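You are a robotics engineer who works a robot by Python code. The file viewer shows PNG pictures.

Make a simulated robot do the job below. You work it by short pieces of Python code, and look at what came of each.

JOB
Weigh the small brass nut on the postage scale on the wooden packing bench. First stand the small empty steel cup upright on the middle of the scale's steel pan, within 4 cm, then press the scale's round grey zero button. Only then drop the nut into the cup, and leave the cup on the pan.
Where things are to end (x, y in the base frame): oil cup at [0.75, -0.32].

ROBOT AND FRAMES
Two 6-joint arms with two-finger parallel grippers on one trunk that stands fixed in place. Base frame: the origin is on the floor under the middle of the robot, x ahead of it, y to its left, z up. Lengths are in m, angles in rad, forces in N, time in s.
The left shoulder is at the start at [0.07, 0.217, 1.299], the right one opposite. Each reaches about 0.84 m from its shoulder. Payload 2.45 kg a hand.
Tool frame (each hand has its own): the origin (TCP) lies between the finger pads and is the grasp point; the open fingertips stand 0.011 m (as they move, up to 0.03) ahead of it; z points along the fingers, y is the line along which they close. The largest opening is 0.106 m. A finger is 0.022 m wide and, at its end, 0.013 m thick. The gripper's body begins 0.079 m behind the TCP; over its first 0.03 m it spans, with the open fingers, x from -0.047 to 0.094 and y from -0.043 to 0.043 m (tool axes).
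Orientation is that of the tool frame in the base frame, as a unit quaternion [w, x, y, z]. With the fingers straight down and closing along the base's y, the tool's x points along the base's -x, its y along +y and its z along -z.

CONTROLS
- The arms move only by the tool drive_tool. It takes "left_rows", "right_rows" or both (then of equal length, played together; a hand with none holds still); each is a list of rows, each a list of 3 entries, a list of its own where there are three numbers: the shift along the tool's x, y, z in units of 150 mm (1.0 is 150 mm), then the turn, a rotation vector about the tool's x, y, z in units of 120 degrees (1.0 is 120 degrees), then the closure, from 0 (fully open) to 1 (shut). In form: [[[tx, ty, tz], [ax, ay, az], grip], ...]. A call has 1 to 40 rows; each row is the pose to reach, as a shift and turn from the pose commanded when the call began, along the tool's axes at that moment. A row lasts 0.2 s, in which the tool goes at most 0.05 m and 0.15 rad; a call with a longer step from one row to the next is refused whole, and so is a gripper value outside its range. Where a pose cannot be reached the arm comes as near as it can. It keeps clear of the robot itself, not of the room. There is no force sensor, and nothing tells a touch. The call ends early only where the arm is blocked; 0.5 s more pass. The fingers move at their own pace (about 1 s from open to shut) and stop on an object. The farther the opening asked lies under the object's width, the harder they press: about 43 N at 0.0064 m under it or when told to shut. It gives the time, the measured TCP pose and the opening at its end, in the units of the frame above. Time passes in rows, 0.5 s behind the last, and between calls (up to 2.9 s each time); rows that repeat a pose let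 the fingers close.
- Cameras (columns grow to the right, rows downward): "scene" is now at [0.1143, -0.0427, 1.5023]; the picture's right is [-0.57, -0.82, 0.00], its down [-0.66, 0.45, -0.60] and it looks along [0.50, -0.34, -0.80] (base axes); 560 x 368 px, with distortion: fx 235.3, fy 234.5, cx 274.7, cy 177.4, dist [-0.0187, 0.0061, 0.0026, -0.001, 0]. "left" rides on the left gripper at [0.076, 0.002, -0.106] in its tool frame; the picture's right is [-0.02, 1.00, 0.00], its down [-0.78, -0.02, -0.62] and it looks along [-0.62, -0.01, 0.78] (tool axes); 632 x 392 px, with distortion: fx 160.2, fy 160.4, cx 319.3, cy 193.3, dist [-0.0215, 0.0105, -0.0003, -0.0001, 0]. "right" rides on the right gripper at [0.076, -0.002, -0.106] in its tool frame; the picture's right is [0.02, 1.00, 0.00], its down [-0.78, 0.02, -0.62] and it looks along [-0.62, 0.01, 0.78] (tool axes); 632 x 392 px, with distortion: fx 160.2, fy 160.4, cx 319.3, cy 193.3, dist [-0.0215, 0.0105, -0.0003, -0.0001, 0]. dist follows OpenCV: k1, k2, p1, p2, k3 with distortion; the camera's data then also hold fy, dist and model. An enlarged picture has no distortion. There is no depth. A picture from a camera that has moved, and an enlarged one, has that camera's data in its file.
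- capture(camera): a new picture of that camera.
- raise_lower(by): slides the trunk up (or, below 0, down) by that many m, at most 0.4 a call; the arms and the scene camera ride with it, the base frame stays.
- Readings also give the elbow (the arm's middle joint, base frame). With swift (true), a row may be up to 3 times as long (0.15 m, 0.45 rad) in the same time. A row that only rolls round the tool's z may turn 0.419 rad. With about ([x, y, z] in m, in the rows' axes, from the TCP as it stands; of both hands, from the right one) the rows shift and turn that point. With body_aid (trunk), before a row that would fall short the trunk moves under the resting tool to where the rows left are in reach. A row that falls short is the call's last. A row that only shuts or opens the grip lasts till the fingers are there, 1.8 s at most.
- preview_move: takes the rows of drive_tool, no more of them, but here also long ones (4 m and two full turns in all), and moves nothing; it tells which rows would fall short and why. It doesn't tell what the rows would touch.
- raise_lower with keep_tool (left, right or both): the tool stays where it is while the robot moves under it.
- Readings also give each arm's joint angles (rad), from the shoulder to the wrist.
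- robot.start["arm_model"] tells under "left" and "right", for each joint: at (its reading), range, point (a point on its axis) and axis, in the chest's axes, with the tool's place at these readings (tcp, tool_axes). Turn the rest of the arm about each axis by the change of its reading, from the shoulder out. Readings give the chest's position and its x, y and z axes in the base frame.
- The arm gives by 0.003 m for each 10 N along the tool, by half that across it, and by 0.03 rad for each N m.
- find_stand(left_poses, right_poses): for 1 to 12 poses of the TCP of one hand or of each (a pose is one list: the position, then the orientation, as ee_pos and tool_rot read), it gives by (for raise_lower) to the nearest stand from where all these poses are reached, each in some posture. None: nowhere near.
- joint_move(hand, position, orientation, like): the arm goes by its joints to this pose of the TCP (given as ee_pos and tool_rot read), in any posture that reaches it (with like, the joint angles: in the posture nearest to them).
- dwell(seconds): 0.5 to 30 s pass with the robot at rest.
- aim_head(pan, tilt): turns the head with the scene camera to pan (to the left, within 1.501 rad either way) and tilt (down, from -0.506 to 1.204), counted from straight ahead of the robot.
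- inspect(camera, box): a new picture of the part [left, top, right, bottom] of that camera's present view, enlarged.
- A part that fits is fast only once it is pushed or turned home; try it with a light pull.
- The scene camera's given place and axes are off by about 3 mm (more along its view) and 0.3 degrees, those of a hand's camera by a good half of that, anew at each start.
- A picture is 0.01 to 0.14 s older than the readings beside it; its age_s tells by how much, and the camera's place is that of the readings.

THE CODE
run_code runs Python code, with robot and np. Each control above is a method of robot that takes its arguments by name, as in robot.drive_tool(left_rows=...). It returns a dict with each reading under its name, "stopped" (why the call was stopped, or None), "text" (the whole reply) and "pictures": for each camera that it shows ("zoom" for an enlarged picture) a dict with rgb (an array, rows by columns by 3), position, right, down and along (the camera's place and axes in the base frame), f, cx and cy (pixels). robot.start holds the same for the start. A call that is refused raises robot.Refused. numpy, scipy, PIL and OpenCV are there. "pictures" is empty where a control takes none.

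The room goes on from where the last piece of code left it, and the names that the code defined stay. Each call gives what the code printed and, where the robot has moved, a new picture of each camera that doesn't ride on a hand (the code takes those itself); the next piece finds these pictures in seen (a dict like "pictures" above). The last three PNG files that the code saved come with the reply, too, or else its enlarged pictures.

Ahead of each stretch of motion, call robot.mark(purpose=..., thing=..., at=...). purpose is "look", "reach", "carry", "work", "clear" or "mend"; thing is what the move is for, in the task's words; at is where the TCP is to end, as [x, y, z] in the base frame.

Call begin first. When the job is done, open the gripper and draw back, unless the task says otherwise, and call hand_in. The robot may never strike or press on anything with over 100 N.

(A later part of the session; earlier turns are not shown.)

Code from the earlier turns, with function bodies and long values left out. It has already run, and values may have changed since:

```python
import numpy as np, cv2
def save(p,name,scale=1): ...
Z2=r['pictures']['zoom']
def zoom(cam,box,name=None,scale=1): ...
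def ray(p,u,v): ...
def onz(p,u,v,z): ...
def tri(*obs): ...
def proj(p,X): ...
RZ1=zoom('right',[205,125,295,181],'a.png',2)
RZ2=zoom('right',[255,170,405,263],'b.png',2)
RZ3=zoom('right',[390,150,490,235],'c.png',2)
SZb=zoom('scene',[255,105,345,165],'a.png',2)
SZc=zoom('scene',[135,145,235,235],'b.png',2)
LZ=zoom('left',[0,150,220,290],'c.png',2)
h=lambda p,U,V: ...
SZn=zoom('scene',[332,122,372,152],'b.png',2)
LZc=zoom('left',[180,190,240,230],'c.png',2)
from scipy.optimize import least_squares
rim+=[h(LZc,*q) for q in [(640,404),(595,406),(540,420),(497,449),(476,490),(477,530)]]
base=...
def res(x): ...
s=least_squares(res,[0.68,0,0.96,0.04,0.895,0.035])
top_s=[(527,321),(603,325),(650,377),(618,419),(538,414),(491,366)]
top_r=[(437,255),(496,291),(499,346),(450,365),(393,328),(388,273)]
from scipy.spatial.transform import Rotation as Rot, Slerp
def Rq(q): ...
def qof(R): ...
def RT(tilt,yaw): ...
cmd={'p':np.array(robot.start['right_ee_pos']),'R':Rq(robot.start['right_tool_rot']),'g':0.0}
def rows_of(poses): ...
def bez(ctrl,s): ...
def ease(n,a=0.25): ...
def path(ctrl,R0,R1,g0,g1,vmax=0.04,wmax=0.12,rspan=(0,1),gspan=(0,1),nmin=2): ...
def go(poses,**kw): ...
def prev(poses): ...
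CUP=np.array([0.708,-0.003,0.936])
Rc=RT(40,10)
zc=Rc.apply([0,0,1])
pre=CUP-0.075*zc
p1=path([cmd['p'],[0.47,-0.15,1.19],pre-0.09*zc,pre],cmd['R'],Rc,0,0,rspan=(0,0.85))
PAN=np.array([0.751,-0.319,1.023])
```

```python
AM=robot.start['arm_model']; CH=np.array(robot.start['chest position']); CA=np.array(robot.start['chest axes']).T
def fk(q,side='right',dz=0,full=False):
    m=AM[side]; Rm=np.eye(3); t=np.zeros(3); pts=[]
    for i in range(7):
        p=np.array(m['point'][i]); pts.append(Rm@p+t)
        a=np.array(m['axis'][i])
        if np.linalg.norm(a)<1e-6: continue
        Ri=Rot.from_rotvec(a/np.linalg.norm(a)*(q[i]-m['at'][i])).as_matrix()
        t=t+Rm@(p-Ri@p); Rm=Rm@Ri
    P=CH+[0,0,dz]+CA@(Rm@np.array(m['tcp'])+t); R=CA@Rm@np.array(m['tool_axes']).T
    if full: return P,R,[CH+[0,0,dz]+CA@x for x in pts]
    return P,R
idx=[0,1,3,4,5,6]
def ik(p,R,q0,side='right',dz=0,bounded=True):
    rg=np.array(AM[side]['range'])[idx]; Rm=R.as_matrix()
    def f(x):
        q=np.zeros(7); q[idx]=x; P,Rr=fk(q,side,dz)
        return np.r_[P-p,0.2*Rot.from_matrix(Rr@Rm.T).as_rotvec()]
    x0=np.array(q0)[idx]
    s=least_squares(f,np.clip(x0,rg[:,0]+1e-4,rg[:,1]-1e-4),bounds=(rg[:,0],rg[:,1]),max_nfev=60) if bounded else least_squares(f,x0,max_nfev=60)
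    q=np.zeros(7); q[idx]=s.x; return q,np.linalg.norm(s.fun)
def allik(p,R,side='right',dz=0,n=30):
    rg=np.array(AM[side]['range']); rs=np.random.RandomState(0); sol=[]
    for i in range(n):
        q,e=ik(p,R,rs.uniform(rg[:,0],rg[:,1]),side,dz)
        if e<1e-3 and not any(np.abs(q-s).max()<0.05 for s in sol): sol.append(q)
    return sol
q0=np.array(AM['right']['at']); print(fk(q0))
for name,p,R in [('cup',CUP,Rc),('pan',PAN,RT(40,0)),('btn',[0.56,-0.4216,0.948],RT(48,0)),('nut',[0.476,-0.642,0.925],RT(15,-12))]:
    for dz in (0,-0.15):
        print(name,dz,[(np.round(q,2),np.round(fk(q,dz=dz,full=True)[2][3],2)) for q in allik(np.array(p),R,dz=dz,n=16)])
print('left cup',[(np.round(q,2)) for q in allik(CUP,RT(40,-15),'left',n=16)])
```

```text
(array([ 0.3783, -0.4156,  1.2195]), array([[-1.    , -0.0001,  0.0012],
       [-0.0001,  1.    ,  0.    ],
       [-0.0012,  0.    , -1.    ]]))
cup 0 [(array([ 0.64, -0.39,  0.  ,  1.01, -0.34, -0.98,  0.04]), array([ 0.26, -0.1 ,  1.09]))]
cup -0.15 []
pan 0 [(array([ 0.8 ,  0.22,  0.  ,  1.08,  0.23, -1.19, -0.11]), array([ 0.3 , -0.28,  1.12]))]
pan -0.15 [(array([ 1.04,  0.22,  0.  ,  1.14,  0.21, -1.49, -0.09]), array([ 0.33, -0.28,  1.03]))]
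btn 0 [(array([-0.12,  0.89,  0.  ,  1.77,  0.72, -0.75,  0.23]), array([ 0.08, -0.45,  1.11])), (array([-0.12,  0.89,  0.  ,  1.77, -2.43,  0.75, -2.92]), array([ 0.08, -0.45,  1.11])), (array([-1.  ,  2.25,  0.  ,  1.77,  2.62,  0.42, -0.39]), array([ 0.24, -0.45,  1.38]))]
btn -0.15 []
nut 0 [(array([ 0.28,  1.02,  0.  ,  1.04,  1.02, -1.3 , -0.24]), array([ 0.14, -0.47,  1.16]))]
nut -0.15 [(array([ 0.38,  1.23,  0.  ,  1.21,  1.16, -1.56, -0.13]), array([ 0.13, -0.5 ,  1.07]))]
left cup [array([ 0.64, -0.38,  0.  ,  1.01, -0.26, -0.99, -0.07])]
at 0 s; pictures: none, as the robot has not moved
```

```python
def track(poses,q,show=True):
    out=[]
    for p,R,g in poses:
        q,e=ik(np.array(p,float),R,q,bounded=False); out.append(q)
        if show: print(np.round(p,3),np.round(q,2),round(e,4))
    return out
Rc=RT(40,28); zc=Rc.apply([0,0,1]); pre=CUP-0.075*zc
p1=path([cmd['p'],[0.46,-0.30,1.19],pre-0.13*zc,pre],cmd['R'],Rc,0,0,rspan=(0,0.85))
rest=[(CUP,Rc,0),(CUP+[0,0,0.06],Rc,0),(CUP+[0,-0.04,0.12],Rc,0),(PAN+[0,0,0.04],RT(40,4),0),(PAN,RT(40,4),0),(PAN-0.09*RT(40,4).apply([0,0,1]),RT(40,4),0),([0.53,-0.42,1.03],RT(48,0),0),([0.56,-0.4216,0.948],RT(48,0),0),([0.46,-0.62,0.99],RT(15,-12),0),([0.476,-0.642,0.925],RT(15,-12),0),([0.52,-0.55,1.1],RT(20,-12),0),([0.735,-0.319,1.1],RT(32,-8),0),([0.735,-0.319,1.05],RT(32,-8),0)]
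qs=track(p1+rest,q0)
prev(p1+rest)
```

```text
[ 0.386 -0.411  1.217] [ 0.26  1.83  0.    1.97  1.9  -1.7   0.38] 0.0
[ 0.394 -0.398  1.213] [ 0.19  1.93  0.    1.98  1.97 -1.57  0.36] 0.0
[ 0.406 -0.379  1.208] [ 0.11  2.07  0.    2.    2.06 -1.4   0.34] 0.0
[ 0.422 -0.354  1.2  ] [ 0.02  2.22  0.    2.03  2.17 -1.2   0.3 ] 0.0
[ 0.442 -0.323  1.189] [-0.07  2.4   0.    2.06  2.3  -0.98  0.24] 0.0
[ 0.462 -0.291  1.177] [-0.16  2.57  0.    2.07  2.47 -0.77  0.15] 0.0
[ 0.481 -0.26   1.164] [-0.24  2.75  0.    2.08  2.68 -0.58  0.01] 0.0
[ 0.501 -0.229  1.151] [-0.31  2.91  0.    2.07  2.99 -0.43 -0.22] 0.0
[ 0.521 -0.199  1.136] [-0.39  3.06  0.    2.05  3.42 -0.34 -0.58] 0.0
[ 0.541 -0.169  1.12 ] [-0.47  3.19  0.    2.02  3.94 -0.3  -1.01] 0.0
[ 0.561 -0.14   1.103] [-0.55  3.3   0.    1.97  4.39 -0.3  -1.41] 0.0
[ 0.581 -0.112  1.085] [-0.64  3.38  0.    1.9   4.74 -0.33 -1.71] 0.0
[ 0.602 -0.085  1.065] [-0.73  3.44  0.    1.82  5.01 -0.35 -1.94] 0.0
[ 0.623 -0.062  1.044] [-0.84  3.47  0.    1.72  5.18 -0.36 -2.11] 0.0
[ 0.64  -0.044  1.025] [-0.93  3.49  0.    1.61  5.17 -0.32 -2.07] 0.0
[ 0.653 -0.034  1.009] [-1.01  3.49  0.    1.52  5.13 -0.29 -2.04] 0.0
[ 0.662 -0.028  0.999] [-1.06  3.49  0.    1.45  5.1  -0.27 -2.01] 0.0
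[ 0.665 -0.026  0.993] [-1.08  3.48  0.    1.42  5.08 -0.26 -1.99] 0.0
[ 0.708 -0.003  0.936] [-1.39  3.45  0.    1.01  4.46 -0.17 -1.43] 0.0
[ 0.708 -0.003  0.996] [-1.21  3.47  0.    1.14  4.38 -0.22 -1.29] 0.0
[ 0.708 -0.043  1.056] [-1.03  3.4   0.    1.28  4.32 -0.29 -1.28] 0.0
[ 0.751 -0.319  1.063] [-1.11  2.9   0.    1.11  3.53 -0.27 -0.66] 0.0
[ 0.751 -0.319  1.023] [-1.2   2.91  0.    1.06  3.69 -0.23 -0.81] 0.0
[ 0.693 -0.323  1.092] [-0.86  2.81  0.    1.47  3.42 -0.14 -0.66] 0.0
[ 0.53 -0.42  1.03] [-0.38  1.57  0.    1.98  3.9   0.57 -2.25] 0.013
[ 0.56  -0.422  0.948] [-0.12  0.89  0.    1.77  3.86  0.75 -2.92] 0.0
[ 0.46 -0.62  0.99] [ 0.01  1.32  0.    1.33  4.47  1.26 -3.17] 0.0
[ 0.476 -0.642  0.925] [ 0.28  1.02  0.    1.04  4.16  1.3  -3.39] 0.0
[ 0.52 -0.55  1.1 ] [ 0.41  1.14  0.    1.5   4.21  1.61 -3.01] 0.0
[ 0.735 -0.319  1.1  ] [ 0.96  0.18  0.    1.1   3.24  1.51 -3.1 ] 0.0
[ 0.735 -0.319  1.05 ] [ 0.89  0.18  0.    1.08  3.24  1.41 -3.1 ] 0.0
right hand would fall short: row 7, 8, 9, 10, 11, 12, 13, 14, 15, 16, 17, 18, 19, 20, 21, 22, 23, 24, 25, 27 (row 7: joint 2 at its end (1 is at the shoulder); short by 0.036 m and 0.052 rad; another posture of the arm reaches the last pose; with body_aid the robot looks for a place from which the rows are in reach)
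at 0 s; pictures: scene
```

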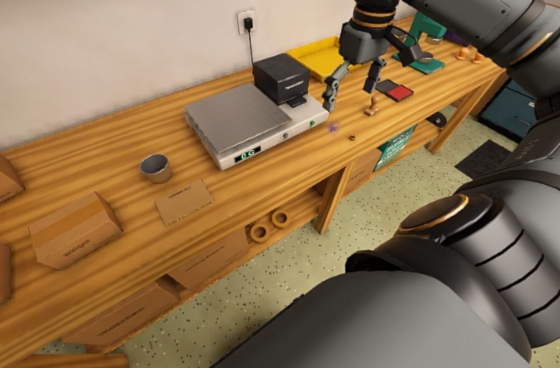

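```python
Rc=RT(40,22); zc=Rc.apply([0,0,1]); pre=CUP-0.10*zc
qpre,e=ik(pre,Rc,[0.64,-0.3,0,1.2,-0.3,-1,0]); print(pre,qpre,e)
for s in np.linspace(0,1,11):
    P,R,pts=fk(q0+(qpre-q0)*s,full=True); print(round(s,1),P,'z axis',R[:,2],'elbow',pts[3],'wrist',pts[5])
Rp=RT(40,0)
rest=[(CUP,Rc,0),(CUP+[0,0,0.06],Rc,0),(CUP+[0,-0.04,0.12],Rc,0),(PAN+[0,0,0.04],Rp,0),(PAN,Rp,0),(PAN-0.08*Rp.apply([0,0,1]),Rp,0),([0.62,-0.35,1.07],RT(40,0),0),([0.55,-0.39,1.02],RT(42,0),0),([0.54,-0.4216,0.96],RT(45,0),0),([0.57,-0.4216,0.955],RT(45,0),0),([0.5,-0.53,0.98],RT(30,-6),0),([0.47,-0.64,0.98],RT(15,-12),0),([0.476,-0.642,0.925],RT(15,-12),0),([0.52,-0.55,1.1],RT(20,-12),0),([0.735,-0.319,1.1],RT(32,-8),0),([0.735,-0.319,1.05],RT(32,-8),0)]
qs=track(rest,qpre)
```

```text
[ 0.6484 -0.0271  1.0126] [ 0.4677 -0.4014  0.      1.5369 -0.1402 -1.3562 -0.3452] 0.004366748112553605
0.0 [ 0.3783 -0.4156  1.2195] z axis [ 0.0012  0.     -1.    ] elbow [ 0.0869 -0.5132  1.3341] wrist [ 0.3781 -0.4157  1.4365]
0.1 [ 0.4243 -0.4159  1.1866] z axis [ 0.1301  0.0579 -0.9898] elbow [ 0.1091 -0.5125  1.2773] wrist [ 0.396  -0.4285  1.4014]
0.2 [ 0.4685 -0.4082  1.1531] z axis [ 0.2424  0.1088 -0.9641] elbow [ 0.1319 -0.4992  1.2223] wrist [ 0.4159 -0.4319  1.3623]
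0.3 [ 0.5099 -0.392   1.1195] z axis [ 0.3362  0.1496 -0.9299] elbow [ 0.1542 -0.4739  1.1715] wrist [ 0.4369 -0.4246  1.3213]
0.4 [ 0.5474 -0.3666  1.0867] z axis [ 0.4113  0.1796 -0.8936] elbow [ 0.1751 -0.4378  1.1269] wrist [ 0.4582 -0.4057  1.2806]
0.5 [ 0.5803 -0.3314  1.0562] z axis [ 0.4689  0.2003 -0.8603] elbow [ 0.1934 -0.3922  1.0905] wrist [ 0.4785 -0.375   1.2428]
0.6 [ 0.6076 -0.2864  1.0299] z axis [ 0.511   0.2142 -0.8325] elbow [ 0.2083 -0.3392  1.0637] wrist [ 0.4968 -0.333   1.2105]
0.7 [ 0.6288 -0.2322  1.01  ] z axis [ 0.5405  0.2242 -0.8109] elbow [ 0.2188 -0.2811  1.0476] wrist [ 0.5115 -0.2809  1.186 ]
0.8 [ 0.6432 -0.1698  0.999 ] z axis [ 0.5609  0.2331 -0.7944] elbow [ 0.2244 -0.2202  1.0428] wrist [ 0.5215 -0.2204  1.1714]
0.9 [ 0.6504 -0.1014  0.9991] z axis [ 0.5758  0.2428 -0.7807] elbow [ 0.2244 -0.1592  1.0495] wrist [ 0.5254 -0.1541  1.1685]
1.0 [ 0.6502 -0.0295  1.0121] z axis [ 0.589   0.2549 -0.7669] elbow [ 0.2188 -0.1006  1.0671] wrist [ 0.5224 -0.0849  1.1785]
[ 0.708 -0.003  0.936] [ 0.64 -0.34  0.    1.02 -0.11 -1.01 -0.25] 0.0
[ 0.708 -0.003  0.996] [ 0.68 -0.36  0.    1.16 -0.13 -1.17 -0.24] 0.0
[ 0.708 -0.043  1.056] [ 0.72 -0.3   0.    1.3  -0.06 -1.36 -0.27] 0.0
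[ 0.751 -0.319  1.063] [ 0.85  0.22  0.    1.12  0.23 -1.28 -0.1 ] 0.0
[ 0.751 -0.319  1.023] [ 0.8   0.22  0.    1.08  0.23 -1.19 -0.11] 0.0
[ 0.7   -0.319  1.084] [ 0.7   0.28  0.    1.45  0.28 -1.45 -0.03] 0.0
[ 0.62 -0.35  1.07] [ 0.42  0.54  0.    1.78  0.52 -1.47  0.11] 0.0
[ 0.55 -0.39  1.02] [-0.03  1.02  0.    1.96  0.79 -1.05  0.38] 0.0
[ 0.54  -0.422  0.96 ] [-0.2   1.04  0.    1.85  0.77 -0.76  0.35] 0.0
[ 0.57  -0.422  0.955] [-0.03  0.85  0.    1.74  0.74 -0.88  0.16] 0.0
[ 0.5  -0.53  0.98] [-0.38  1.57  0.    1.65  1.39 -0.7   0.28] 0.0041
[ 0.47 -0.64  0.98] [-0.82  1.98  0.    1.18  2.36 -0.71 -0.29] 0.0
[ 0.476 -0.642  0.925] [-1.15  2.12  0.    1.04  2.84 -0.59 -0.56] 0.0
[ 0.52 -0.55  1.1 ] [-0.38  2.    0.    1.5   1.96 -0.87  0.17] 0.0
[ 0.735 -0.319  1.1  ] [-1.01  2.96  0.    1.1   2.98 -0.46  0.08] 0.0
[ 0.735 -0.319  1.05 ] [-1.12  2.96  0.    1.08  3.   -0.38  0.07] 0.0
at 0 s; pictures: none, as the robot has not moved
```

```python
for yaw,tilt,pre in [(28,40,[0.668,-0.024,1.06]),(28,40,[0.672,-0.022,1.075]),(30,40,[0.665,-0.028,1.07])]:
    Rc=RT(tilt,yaw)
    qpre,e=ik(np.array(pre),Rc,[0.64,-0.3,0,1.2,-0.3,-1,0]); print(pre,qpre,e)
    for s in np.linspace(0.5,1,6):
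        P,R,pts=fk(q0+(qpre-q0)*s,full=True); print('  ',round(s,1),P,'cam low',P+R@[0.094,0,-0.079],'elbow',pts[3])
print(robot.find_stand(right_poses=[[0.668,-0.024,1.065]+qof(RT(40,28)),list(CUP)+qof(RT(40,28)),list(PAN)+qof(RT(40,4))])['text'])
```

```text
[0.668, -0.024, 1.06] [ 0.6126 -0.3659  0.      1.4806 -0.0596 -1.4569 -0.389 ] 3.539516914553321e-11
   0.5 [ 0.5851 -0.3374  1.0828] cam low [ 0.4671 -0.3638  1.1042] elbow [ 0.2067 -0.3965  1.1028]
   0.6 [ 0.616  -0.2919  1.0614] cam low [ 0.4979 -0.322   1.0764] elbow [ 0.2268 -0.345   1.079 ]
   0.7 [ 0.6408 -0.2361  1.0464] cam low [ 0.5235 -0.2709  1.0563] elbow [ 0.2426 -0.2883  1.0655]
   0.8 [ 0.6585 -0.1713  1.0399] cam low [ 0.5429 -0.2123  1.046 ] elbow [ 0.2528 -0.2286  1.0627]
   0.9 [ 0.6679 -0.0997  1.0439] cam low [ 0.5552 -0.1484  1.0469] elbow [ 0.2564 -0.1685  1.0704]
   1.0 [ 0.668 -0.024  1.06 ] cam low [ 0.5596 -0.0816  1.0601] elbow [ 0.2529 -0.1104  1.088 ]
[0.672, -0.022, 1.075] [ 0.6511 -0.3675  0.      1.4677 -0.0611 -1.4807 -0.3765] 1.0570765702392672e-09
   0.5 [ 0.5871 -0.3388  1.0895] cam low [ 0.4689 -0.3644  1.1108] elbow [ 0.2105 -0.3963  1.1054]
   0.6 [ 0.6188 -0.2929  1.0697] cam low [ 0.5005 -0.3223  1.0845] elbow [ 0.2319 -0.3447  1.0826]
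   0.7 [ 0.6445 -0.2365  1.0564] cam low [ 0.527  -0.2707  1.0662] elbow [ 0.2488 -0.288   1.0702]
   0.8 [ 0.6627 -0.171   1.0516] cam low [ 0.547  -0.2116  1.0576] elbow [ 0.2599 -0.2283  1.0685]
   0.9 [ 0.6723 -0.0986  1.0574] cam low [ 0.5594 -0.147   1.0603] elbow [ 0.2642 -0.1681  1.0771]
   1.0 [ 0.672 -0.022  1.075] cam low [ 0.5636 -0.0796  1.0751] elbow [ 0.2607 -0.1099  1.0953]
[0.665, -0.028, 1.07] [ 0.625  -0.3481  0.      1.502  -0.021  -1.4988 -0.4161] 1.577365783827276e-11
   0.5 [ 0.5809 -0.3357  1.0882] cam low [ 0.4638 -0.3652  1.1104] elbow [ 0.2071 -0.3986  1.1051]
   0.6 [ 0.6117 -0.2906  1.0685] cam low [ 0.4946 -0.3242  1.0839] elbow [ 0.2278 -0.3478  1.0814]
   0.7 [ 0.6367 -0.2356  1.0549] cam low [ 0.5206 -0.2743  1.0651] elbow [ 0.2441 -0.2919  1.0678]
   0.8 [ 0.6546 -0.1721  1.0495] cam low [ 0.5405 -0.2171  1.0556] elbow [ 0.255  -0.2329  1.0647]
   0.9 [ 0.6644 -0.1021  1.0541] cam low [ 0.5535 -0.1546  1.057 ] elbow [ 0.2594 -0.1732  1.0719]
   1.0 [ 0.665 -0.028  1.07 ] cam low [ 0.5587 -0.0894  1.0701] elbow [ 0.2566 -0.1153  1.0888]
by: -0.3
at 0 s; pictures: scene
```

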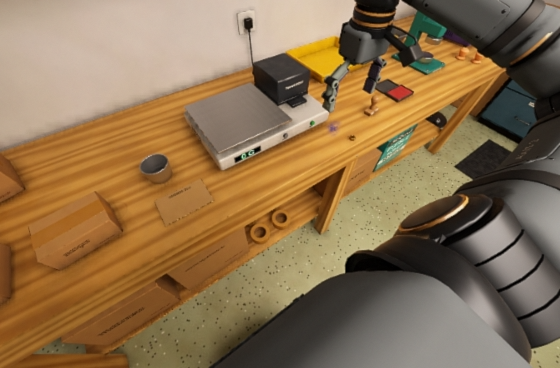

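```python
def fs(*ps,side='right'):
    return robot.find_stand(**{side+'_poses':[[float(x) for x in list(p)+qof(R)] for p,R in ps]})['text']
for tilt in (35,40,50,60):
  for yaw in (22,30,40,50,60):
    R=RT(tilt,yaw); z=R.apply([0,0,1]); hz=np.array([z[0],z[1],0]); hz/=np.linalg.norm(hz)
    pr=CUP-0.04*hz+[0,0,0.125]
    print(tilt,yaw,'cup',fs((CUP,R)),np.round(ik(CUP,R,[0.64,-0.3,0,1.2,-0.3,-1,0])[0],2),'pre',fs((pr,R)),np.round(ik(pr,R,[0.64,-0.3,0,1.2,-0.3,-1,0])[0],2))
print('pan',fs((PAN,RT(40,4))),fs((PAN,RT(45,10))))
```

```text
35 22 cup by: -0.3 [ 0.72 -0.33  0.    0.94 -0.13 -1.08 -0.21] pre by: -0.3 [ 0.68 -0.4   0.    1.39 -0.18 -1.5  -0.26]
35 30 cup by: -0.2 [ 0.74 -0.3   0.    0.91 -0.   -1.1  -0.38] pre by: -0.2 [ 0.7  -0.34  0.    1.37 -0.05 -1.53 -0.39]
35 40 cup by: -0.2 [ 0.79 -0.25  0.    0.85  0.15 -1.13 -0.59] pre by: 0.0 [ 0.75 -0.27  0.    1.31  0.12 -1.56 -0.54]
35 50 cup by: -0.2 [ 0.87 -0.21  0.    0.73  0.29 -1.15 -0.8 ] pre by: 0.0 [ 0.82 -0.2   0.    1.21  0.27 -1.58 -0.69]
35 60 cup by: -0.2 [ 0.99 -0.18  0.    0.51  0.41 -1.15 -1.02] pre by: 0.0 [ 0.91 -0.15  0.    1.06  0.39 -1.59 -0.86]
40 22 cup by: -0.4 [ 0.64 -0.34  0.    1.02 -0.11 -1.01 -0.25] pre by: -0.3 [ 0.62 -0.4   0.    1.46 -0.15 -1.43 -0.3 ]
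40 30 cup by: -0.3 [ 0.67 -0.29  0.    1.    0.04 -1.04 -0.42] pre by: -0.2 [ 0.64 -0.34  0.    1.45 -0.02 -1.46 -0.41]
40 40 cup by: -0.2 [ 0.72 -0.24  0.    0.93  0.21 -1.08 -0.63] pre by: 0.0 [ 0.69 -0.26  0.    1.38  0.17 -1.49 -0.55]
40 50 cup by: -0.2 [ 0.8  -0.2   0.    0.81  0.36 -1.12 -0.84] pre by: 0.0 [ 0.76 -0.18  0.    1.27  0.34 -1.52 -0.71]
40 60 cup by: -0.2 [ 0.92 -0.16  0.    0.61  0.5  -1.14 -1.06] pre by: 0.0 [ 0.86 -0.13  0.    1.12  0.48 -1.55 -0.87]
50 22 cup by: -0.4 [ 0.52 -0.34  0.    1.13 -0.04 -0.84 -0.33] pre by: -0.3 [ 0.49 -0.4   0.    1.57 -0.07 -1.25 -0.36]
50 30 cup by: -0.3 [ 0.55 -0.28  0.    1.11  0.15 -0.88 -0.52] pre by: -0.2 [ 0.52 -0.34  0.    1.56  0.07 -1.3  -0.47]
50 40 cup by: -0.2 [ 0.61 -0.22  0.    1.03  0.37 -0.95 -0.74] pre by: 0.0 [ 0.58 -0.23  0.    1.48  0.29 -1.35 -0.6 ]
50 50 cup by: -0.2 [ 0.7  -0.17  0.    0.91  0.55 -1.02 -0.96] pre by: -0.1 [ 0.66 -0.14  0.    1.36  0.49 -1.4  -0.75]
50 60 cup by: -0.2 [ 0.83 -0.12  0.    0.7   0.7  -1.08 -1.18] pre by: -0.1 [ 0.77 -0.08  0.    1.2   0.65 -1.44 -0.91]
60 22 cup by: -0.5 [ 0.43 -0.33  0.    1.18  0.09 -0.63 -0.45] pre by: -0.4 [ 0.38 -0.4   0.    1.64  0.03 -1.05 -0.45]
60 30 cup by: -0.4 [ 0.47 -0.27  0.    1.15  0.33 -0.7  -0.67] pre by: -0.3 [ 0.41 -0.33  0.    1.62  0.19 -1.11 -0.54]
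60 40 cup by: -0.2 [ 0.53 -0.2   0.    1.07  0.58 -0.8  -0.91] pre by: 0.0 [ 0.49 -0.2   0.    1.54  0.44 -1.18 -0.67]
60 50 cup by: -0.2 [ 0.63 -0.14  0.    0.93  0.79 -0.91 -1.12] pre by: -0.1 [ 0.58 -0.1   0.    1.41  0.66 -1.25 -0.81]
60 60 cup by: -0.2 [ 0.77 -0.09  0.    0.69  0.95 -1.01 -1.35] pre by: -0.1 [ 0.69 -0.04  0.    1.23  0.84 -1.32 -0.99]
pan by: -0.1 by: -0.1
at 0 s; pictures: scene
```

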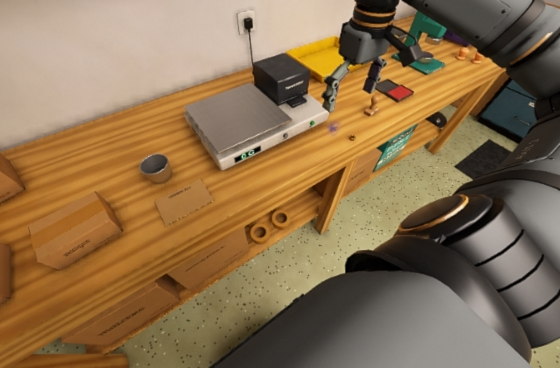

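```python
for name,p,R in [('pan',PAN,RT(40,4)),('cup28',CUP,RT(40,28)),('cup35',CUP,RT(40,35)),('cup40',CUP,RT(40,40)),('cup35/35',CUP,RT(35,35)),('cup45',CUP,RT(40,45)),('pre28',[0.672,-0.022,1.07],RT(40,28)),('pre35',[0.675,-0.026,1.07],RT(40,35)),('pre40',[0.677,-0.029,1.07],RT(40,40)),('btn',[0.57,-0.4216,0.955],RT(45,0)),('nut',[0.476,-0.642,0.925],RT(15,-12))]:
    print(name,end=': '); prev([(p,R,0)]); print('    ',fs((p,R)))
```

```text
pan: right hand would fall short: row 1 (row 1: joint 2 at its end (1 is at the shoulder); short by 0.203 m and 0.332 rad; another posture of the arm reaches the last pose; with body_aid the robot looks for a place from which the rows are in reach)
     by: -0.1
cup28: right hand would fall short: row 1 (row 1: joint 2 at its end (1 is at the shoulder); short by 0.432 m and 0.611 rad; the last pose is in reach with the trunk moved by 0.1 m; with body_aid the robot looks for a place from which the rows are in reach)
     by: -0.3
cup35: right hand would fall short: row 1 (row 1: joint 2 at its end (1 is at the shoulder); short by 0.429 m and 0.663 rad; another posture of the arm reaches the last pose; with body_aid the robot looks for a place from which the rows are in reach)
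     by: -0.2
cup40: right hand would fall short: row 1 (row 1: joint 2 at its end (1 is at the shoulder); short by 0.426 m and 0.698 rad; another posture of the arm reaches the last pose; with body_aid the robot looks for a place from which the rows are in reach)
     by: -0.2
cup35/35: right hand would fall short: row 1 (row 1: joint 2 at its end (1 is at the shoulder); short by 0.436 m and 0.628 rad; another posture of the arm reaches the last pose; with body_aid the robot looks for a place from which the rows are in reach)
     by: -0.2
cup45: right hand would fall short: row 1 (row 1: joint 2 at its end (1 is at the shoulder); short by 0.424 m and 0.733 rad; another posture of the arm reaches the last pose; with body_aid the robot looks for a place from which the rows are in reach)
     by: -0.2
pre28: right hand would fall short: row 1 (row 1: joint 2 at its end (1 is at the shoulder); short by 0.361 m and 0.593 rad; the last pose is in reach with the trunk moved by -0.2 m; with body_aid the robot looks for a place from which the rows are in reach)
     by: -0.2
pre35: right hand would fall short: row 1 (row 1: joint 2 at its end (1 is at the shoulder); short by 0.357 m and 0.646 rad; the last pose is in reach with the trunk moved by -0.1 m; with body_aid the robot looks for a place from which the rows are in reach)
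     by: -0.1
pre40: right hand would fall short: row 1 (row 1: joint 2 at its end (1 is at the shoulder); short by 0.353 m and 0.681 rad; another posture of the arm reaches the last pose; with body_aid the robot looks for a place from which the rows are in reach)
     by: 0.0
btn: right hand would fall short: row 1 (row 1: the arm can't take that pose from this posture; short by 0.316 m and 0.768 rad; another posture of the arm reaches the last pose; with body_aid the robot looks for a place from which the rows are in reach)
     by: 0.0
nut: right hand would fall short: row 1 (row 1: joint 5 at its end (1 is at the shoulder); short by 0.377 m and 0.332 rad; another posture of the arm reaches the last pose; with body_aid the robot looks for a place from which the rows are in reach)
     by: -0.1
at 0 s; pictures: scene
```

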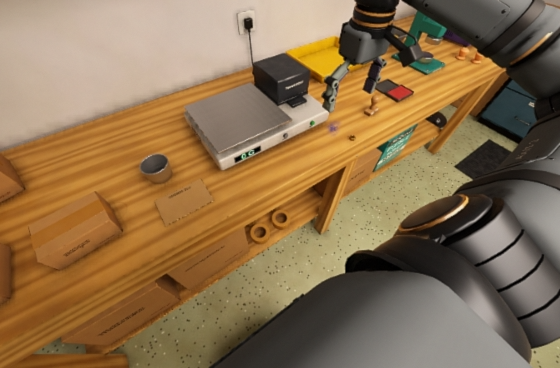

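```python
Rc=RT(40,42); pre=np.array([0.678,-0.031,1.068])
qpre,e=ik(pre,Rc,[0.64,-0.3,0,1.2,-0.3,-1,0]); print(qpre,e)
low=9
for s in np.linspace(0.3,1,8):
    P,R,pts=fk(q0+(qpre-q0)*s,full=True)
    ex=[P+R@np.array(v) for v in ([0.011,0.066,0.011],[0.011,-0.066,0.011],[0.094,0.043,-0.079],[0.094,-0.043,-0.079])]
    low=min(low,min(x[2] for x in ex)); print('  ',round(s,1),P,'lowest',round(min(x[2] for x in ex),3))
assert low>1.015
robot.mark(purpose='reach',thing='small empty steel cup',at=[float(x) for x in CUP])
r=robot.joint_move(hand='right',position=[float(x) for x in pre],orientation=[float(x) for x in qof(Rc)],like=[float(x) for x in qpre])
print(r['text'])
cmd['p'],cmd['R']=pre.copy(),Rc
R1=robot.capture(camera='right')['pictures']['right']; save(R1,'a.png',2)
```

```text
[ 0.7154 -0.2391  0.      1.37    0.2086 -1.5167 -0.5773] 9.618888127581613e-10
   0.3 [ 0.5045 -0.4026  1.1509] lowest 1.128
   0.4 [ 0.544  -0.381   1.1263] lowest 1.101
   0.5 [ 0.581  -0.3487  1.1028] lowest 1.077
   0.6 [ 0.6141 -0.305   1.082 ] lowest 1.057
   0.7 [ 0.642  -0.2501  1.0663] lowest 1.042
   0.8 [ 0.6631 -0.1848  1.0575] lowest 1.035
   0.9 [ 0.6756 -0.1109  1.0577] lowest 1.038
   1.0 [ 0.678 -0.031  1.068] lowest 1.053
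t: 4.4
left_ee_pos: [0.4013, 0.3375, 1.2003]
left_tool_rot: [0.0, 0.0, 1.0, -0.001]
left_grip_width: 0.1061
left_joint angles: [-0.007, 2.367, 0.0, 2.063, 2.3, -1.218, 0.361]
left_elbow: [0.102, 0.4256, 1.5096]
right_ee_pos: [0.678, -0.0304, 1.0684]
right_tool_rot: [0.319, -0.336, 0.878, 0.119]
right_grip_width: 0.1061
right_joint angles: [0.702, -0.244, 0.0, 1.398, 0.197, -1.529, -0.578]
right_elbow: [0.2775, -0.1464, 1.0986]
trunk travel left (down, up): [-0.771, 0.169]
chest position: [0.0034, 0.002, 1.299]
chest axes: [[1.0, 0.0, -0.0029], [0.0, 1.0, -0.0012], [0.0029, 0.0012, 1.0]]
head pan, tilt: [-0.6, 0.922]
at 4 s; pictures: scene, a.png
```

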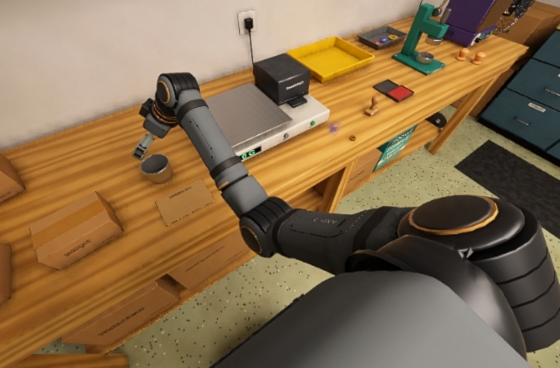

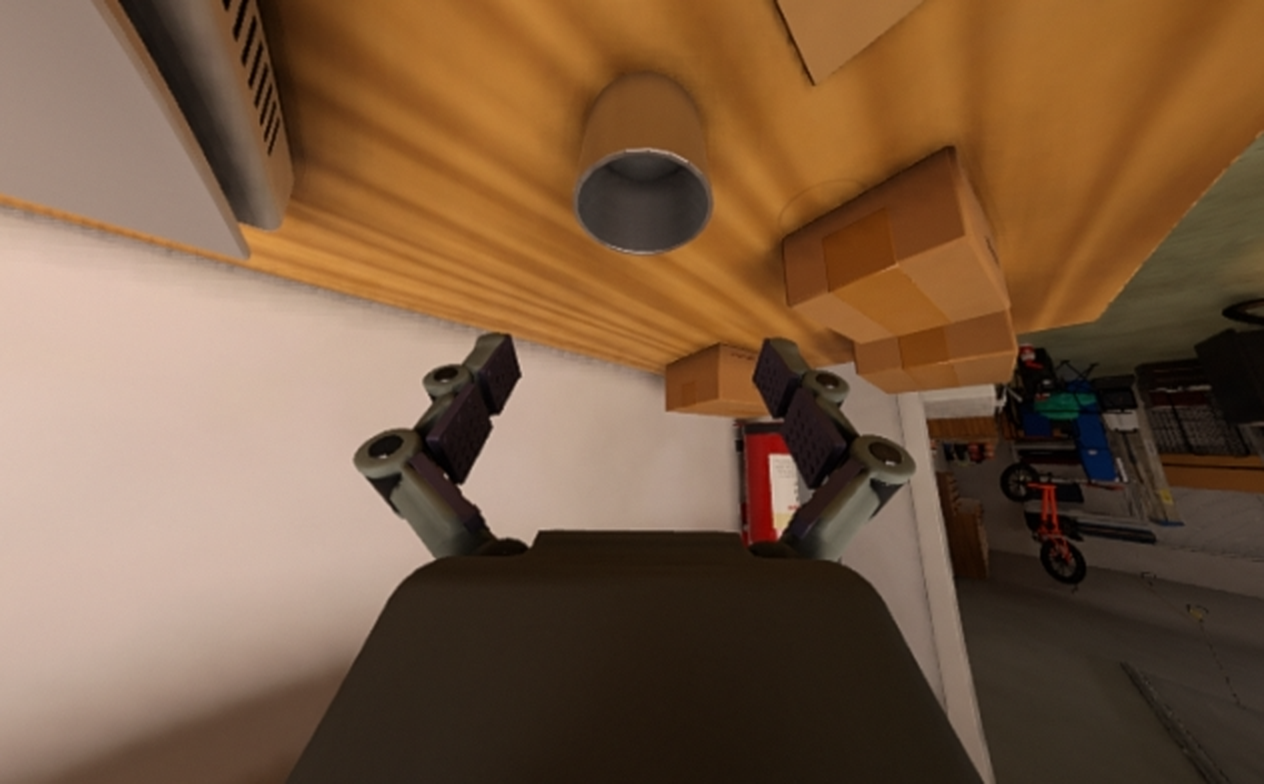

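```python
RZc=zoom('right',[240,25,410,135],'a.png',2)
RZk=zoom('right',[360,0,470,65],'b.png',2)
print({k:v for k,v in RZc.items() if k!='rgb'})
```

```text
{'position': array([ 0.5845, -0.1168,  1.1002]), 'right': array([-0.6786,  0.7343, -0.0177]), 'down': array([0.1387, 0.1518, 0.9787]), 'along': array([ 0.7213,  0.6617, -0.2049]), 'f': 560.4, 'cx': 295.6, 'cy': 593.5, 'age_s': 0.017}
at 4 s; pictures: a.png, b.png
```

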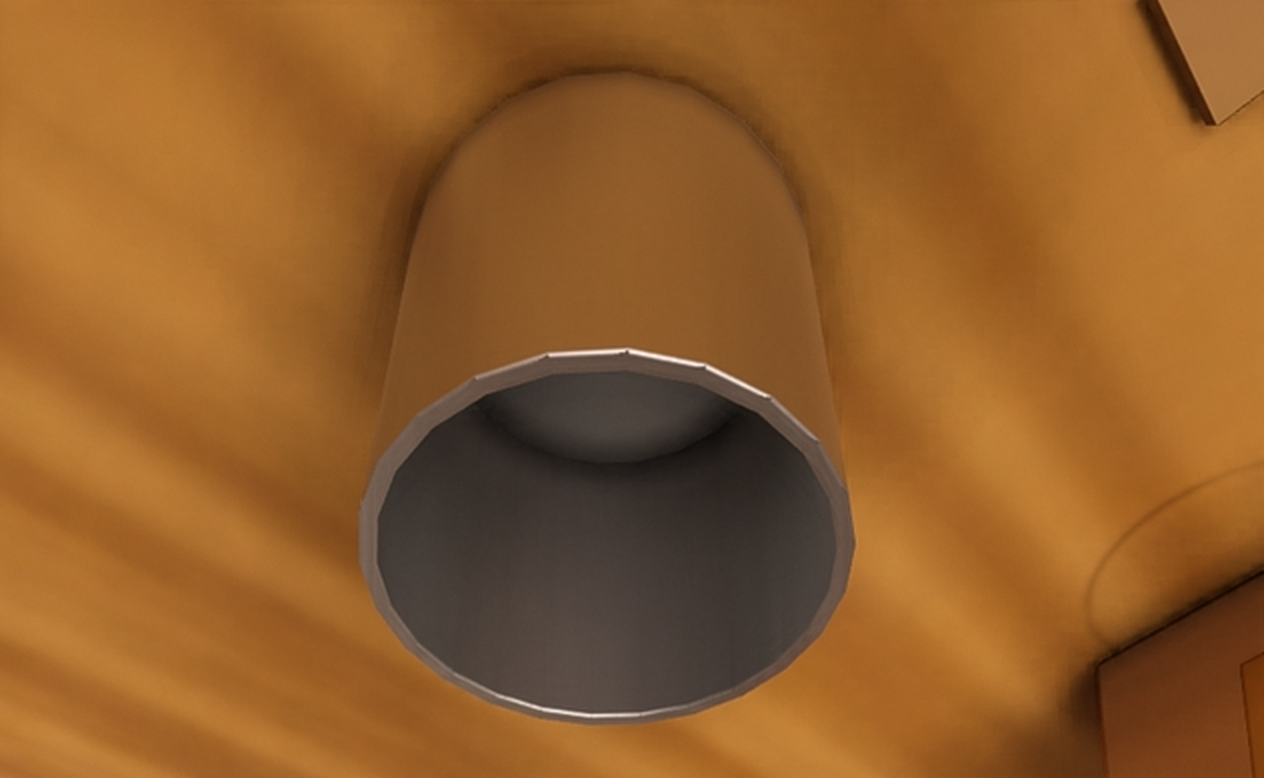

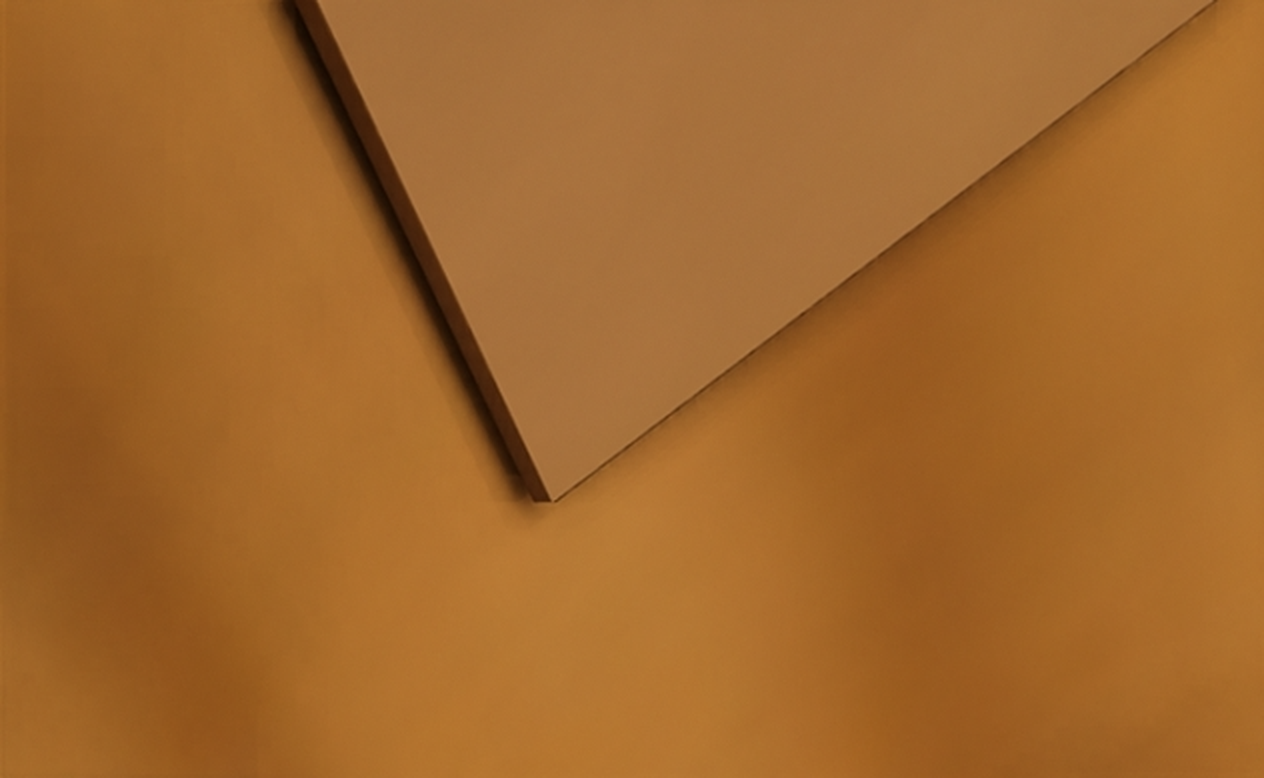

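```python
print('card far-left',tri(h(SZc,312,461),h(RZ3,760,373),h(RZk,552,501)), onz(*h(RZk,552,501),0.897))
rim2=[h(RZc,*q) for q in [(628,348),(706,364),(770,395),(819,440),(846,490),(855,541),(845,594),(820,637),(745,696),(640,723),(540,720),(445,678),(380,613),(359,560),(360,508),(378,462),(418,413),(475,376),(547,353)]]
base2=[h(RZc,*q) for q in [(620,71),(560,77),(500,106),(455,150),(690,86),(745,122),(785,175)]]
rim0,base0=rim,base
rim=rim0+rim2*2; base=base0+base2*2
s=least_squares(res,[0.708,0,0.956,0.04,0.895,0.035]); print(s.x,np.round(np.std(s.fun),4))
for z in (0.952,0.954,0.956):
    pts=np.array([onz(*o,z)[:2] for o in rim2]); s2=least_squares(lambda x:np.linalg.norm(pts-x[:2],axis=1)-x[2],[0.7,0,0.04]); print(z,s2.x,np.std(s2.fun))
zc=Rc.apply([0,0,1])
CUP=np.array([s.x[0],s.x[1],0.938])
pd=path([cmd['p'],[0.683,-0.026,1.0],CUP-0.04*zc,CUP],Rc,Rc,0,0,vmax=0.028)
Rp=RT(40,18); PAN=np.array([0.7505,-0.319,CUP[2]+0.087])
pc=path([CUP,CUP+[0,0,0.14],CUP+[0.0,-0.02,0.17],PAN+[0,0.05,0.07],PAN+[0,0,0.012]],Rc,Rp,0,0,rspan=(0.25,0.9))
print(len(pd),len(pc)); prev(pd+pc)
for p,R,g in pc: print(p)
```

```text
card far-left (array([0.6225, 0.0459, 0.8979]), [0.0003, 0.0015, 0.0013]) [0.622  0.0481 0.897 ]
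[ 0.7078 -0.0029  0.9567  0.0423  0.8968  0.0347] 0.0009
0.952 [0.7124 0.0013 0.0437] 0.00022926081462619884
0.954 [ 0.7107 -0.0003  0.0431] 0.00022616687650709396
0.956 [ 0.709  -0.0018  0.0425] 0.00022307293838799564
7 14
every row is in reach
[ 0.7078 -0.0029  0.9463]
[ 0.7078 -0.0033  0.9652]
[ 0.708  -0.0057  0.9946]
[ 0.7093 -0.0159  1.0317]
[ 0.7128 -0.0411  1.062 ]
[ 0.7182 -0.0771  1.0781]
[ 0.7241 -0.1161  1.0844]
[ 0.73   -0.1556  1.0851]
[ 0.7358 -0.195   1.0818]
[ 0.7414 -0.234   1.075 ]
[ 0.7462 -0.2709  1.0647]
[ 0.7492 -0.2977  1.0531]
[ 0.7503 -0.3132  1.0427]
[ 0.7505 -0.319   1.037 ]
at 4 s; pictures: scene
```

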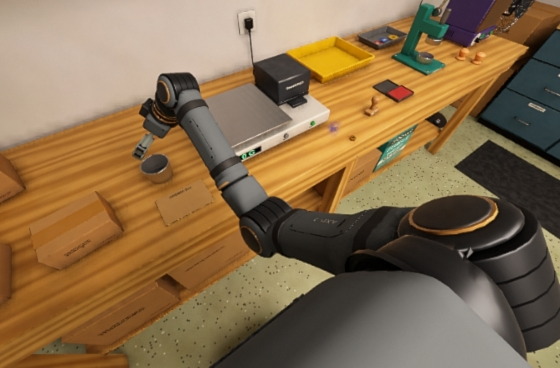

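```python
robot.mark(purpose='reach',thing='small empty steel cup',at=[float(x) for x in CUP])
r=go(pd+[(CUP,Rc,0.0),(CUP,Rc,0.36)])
R2=robot.capture(camera='right')['pictures']['right']; save(R2,'a.png',2)
zoom('scene',[115,115,215,205],'b.png',2)
```

```text
t: 7.2
left_ee_pos: [0.4012, 0.3375, 1.2003]
left_tool_rot: [0.0, 0.0, 1.0, -0.001]
left_grip_width: 0.1061
left_joint angles: [-0.007, 2.367, 0.0, 2.065, 2.299, -1.22, 0.361]
left_elbow: [0.102, 0.4256, 1.5096]
right_ee_pos: [0.7065, -0.0028, 0.9389]
right_tool_rot: [0.319, -0.336, 0.878, 0.123]
right_grip_width: 0.082
right_joint angles: [0.71, -0.239, 0.0, 0.963, 0.234, -1.114, -0.67]
right_elbow: [0.2806, -0.145, 1.0996]
right joints allow a turn about the tool's z of: [3.665, -2.269]
trunk travel left (down, up): [-0.771, 0.169]
chest position: [0.0034, 0.002, 1.299]
chest axes: [[1.0, 0.0, -0.0029], [0.0, 1.0, -0.0012], [0.0029, 0.0012, 1.0]]
head pan, tilt: [-0.6, 0.922]
cmd [ 0.7078 -0.0029  0.938 ] err [-0.0013  0.0001  0.0009] rot err [ 0.0009  0.0015 -0.0015]
at 7 s; pictures: scene, a.png, b.png
```

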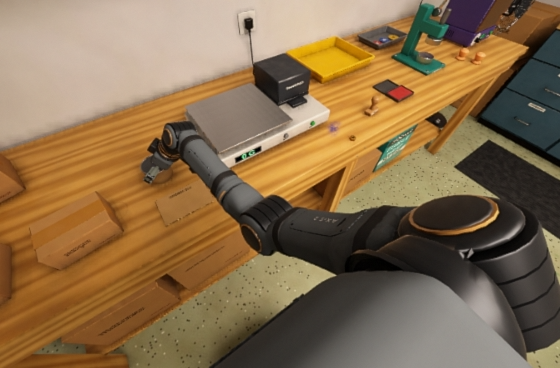

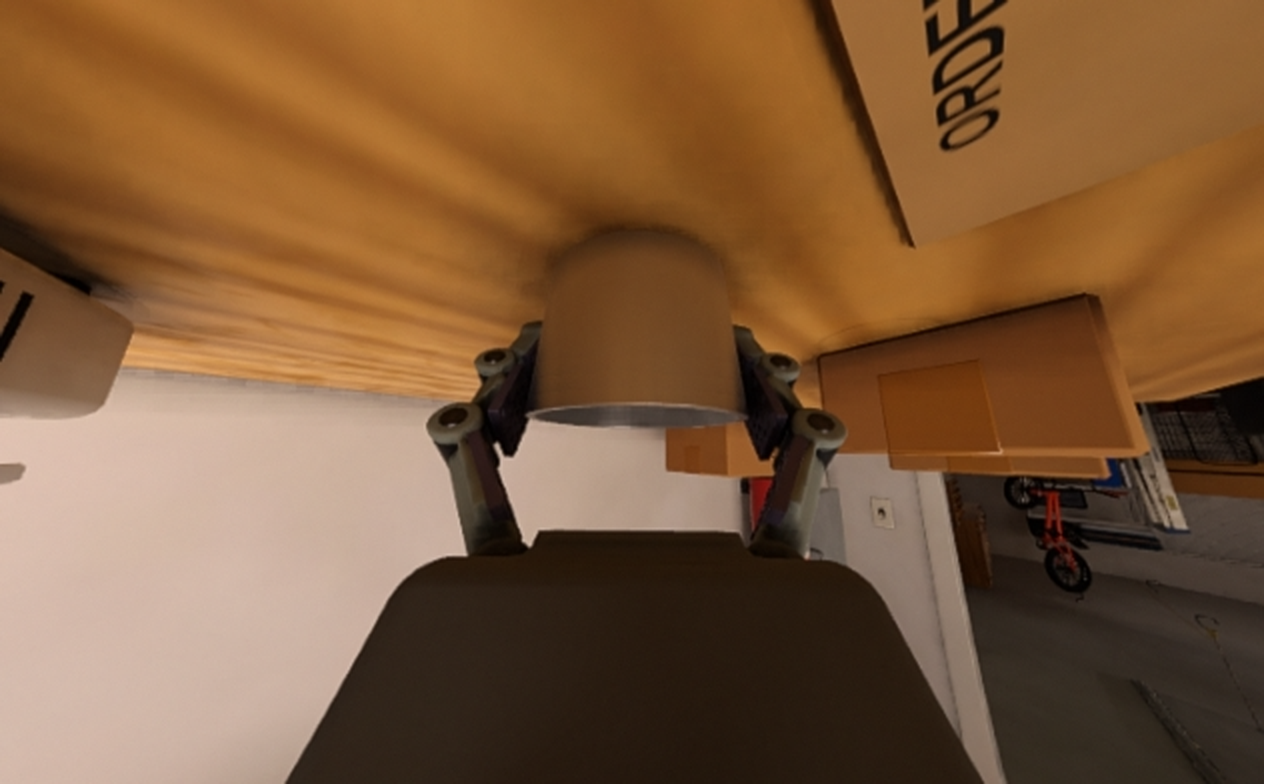

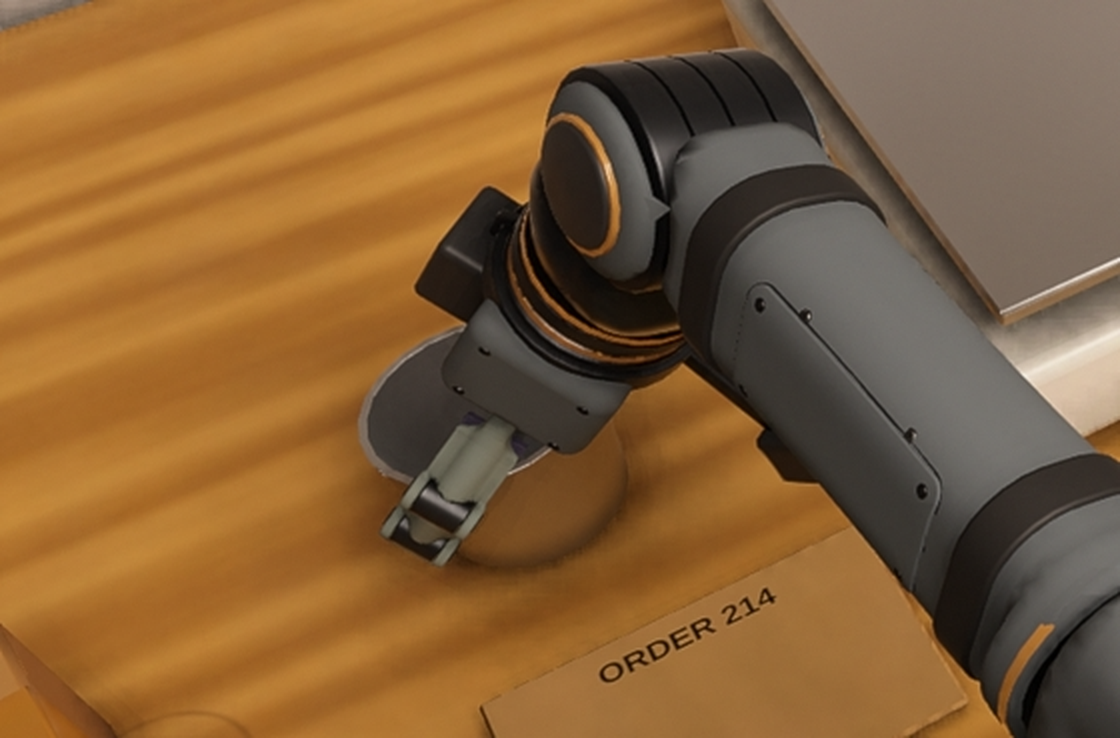

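```python
RZk2=zoom('right',[420,90,490,140],'a.png',2)
RZp2=zoom('right',[0,190,90,250],'b.png',2)
RZc2=zoom('right',[230,105,410,225],'c.png',2)
```

```text
at 7 s; pictures: a.png, b.png, c.png
```

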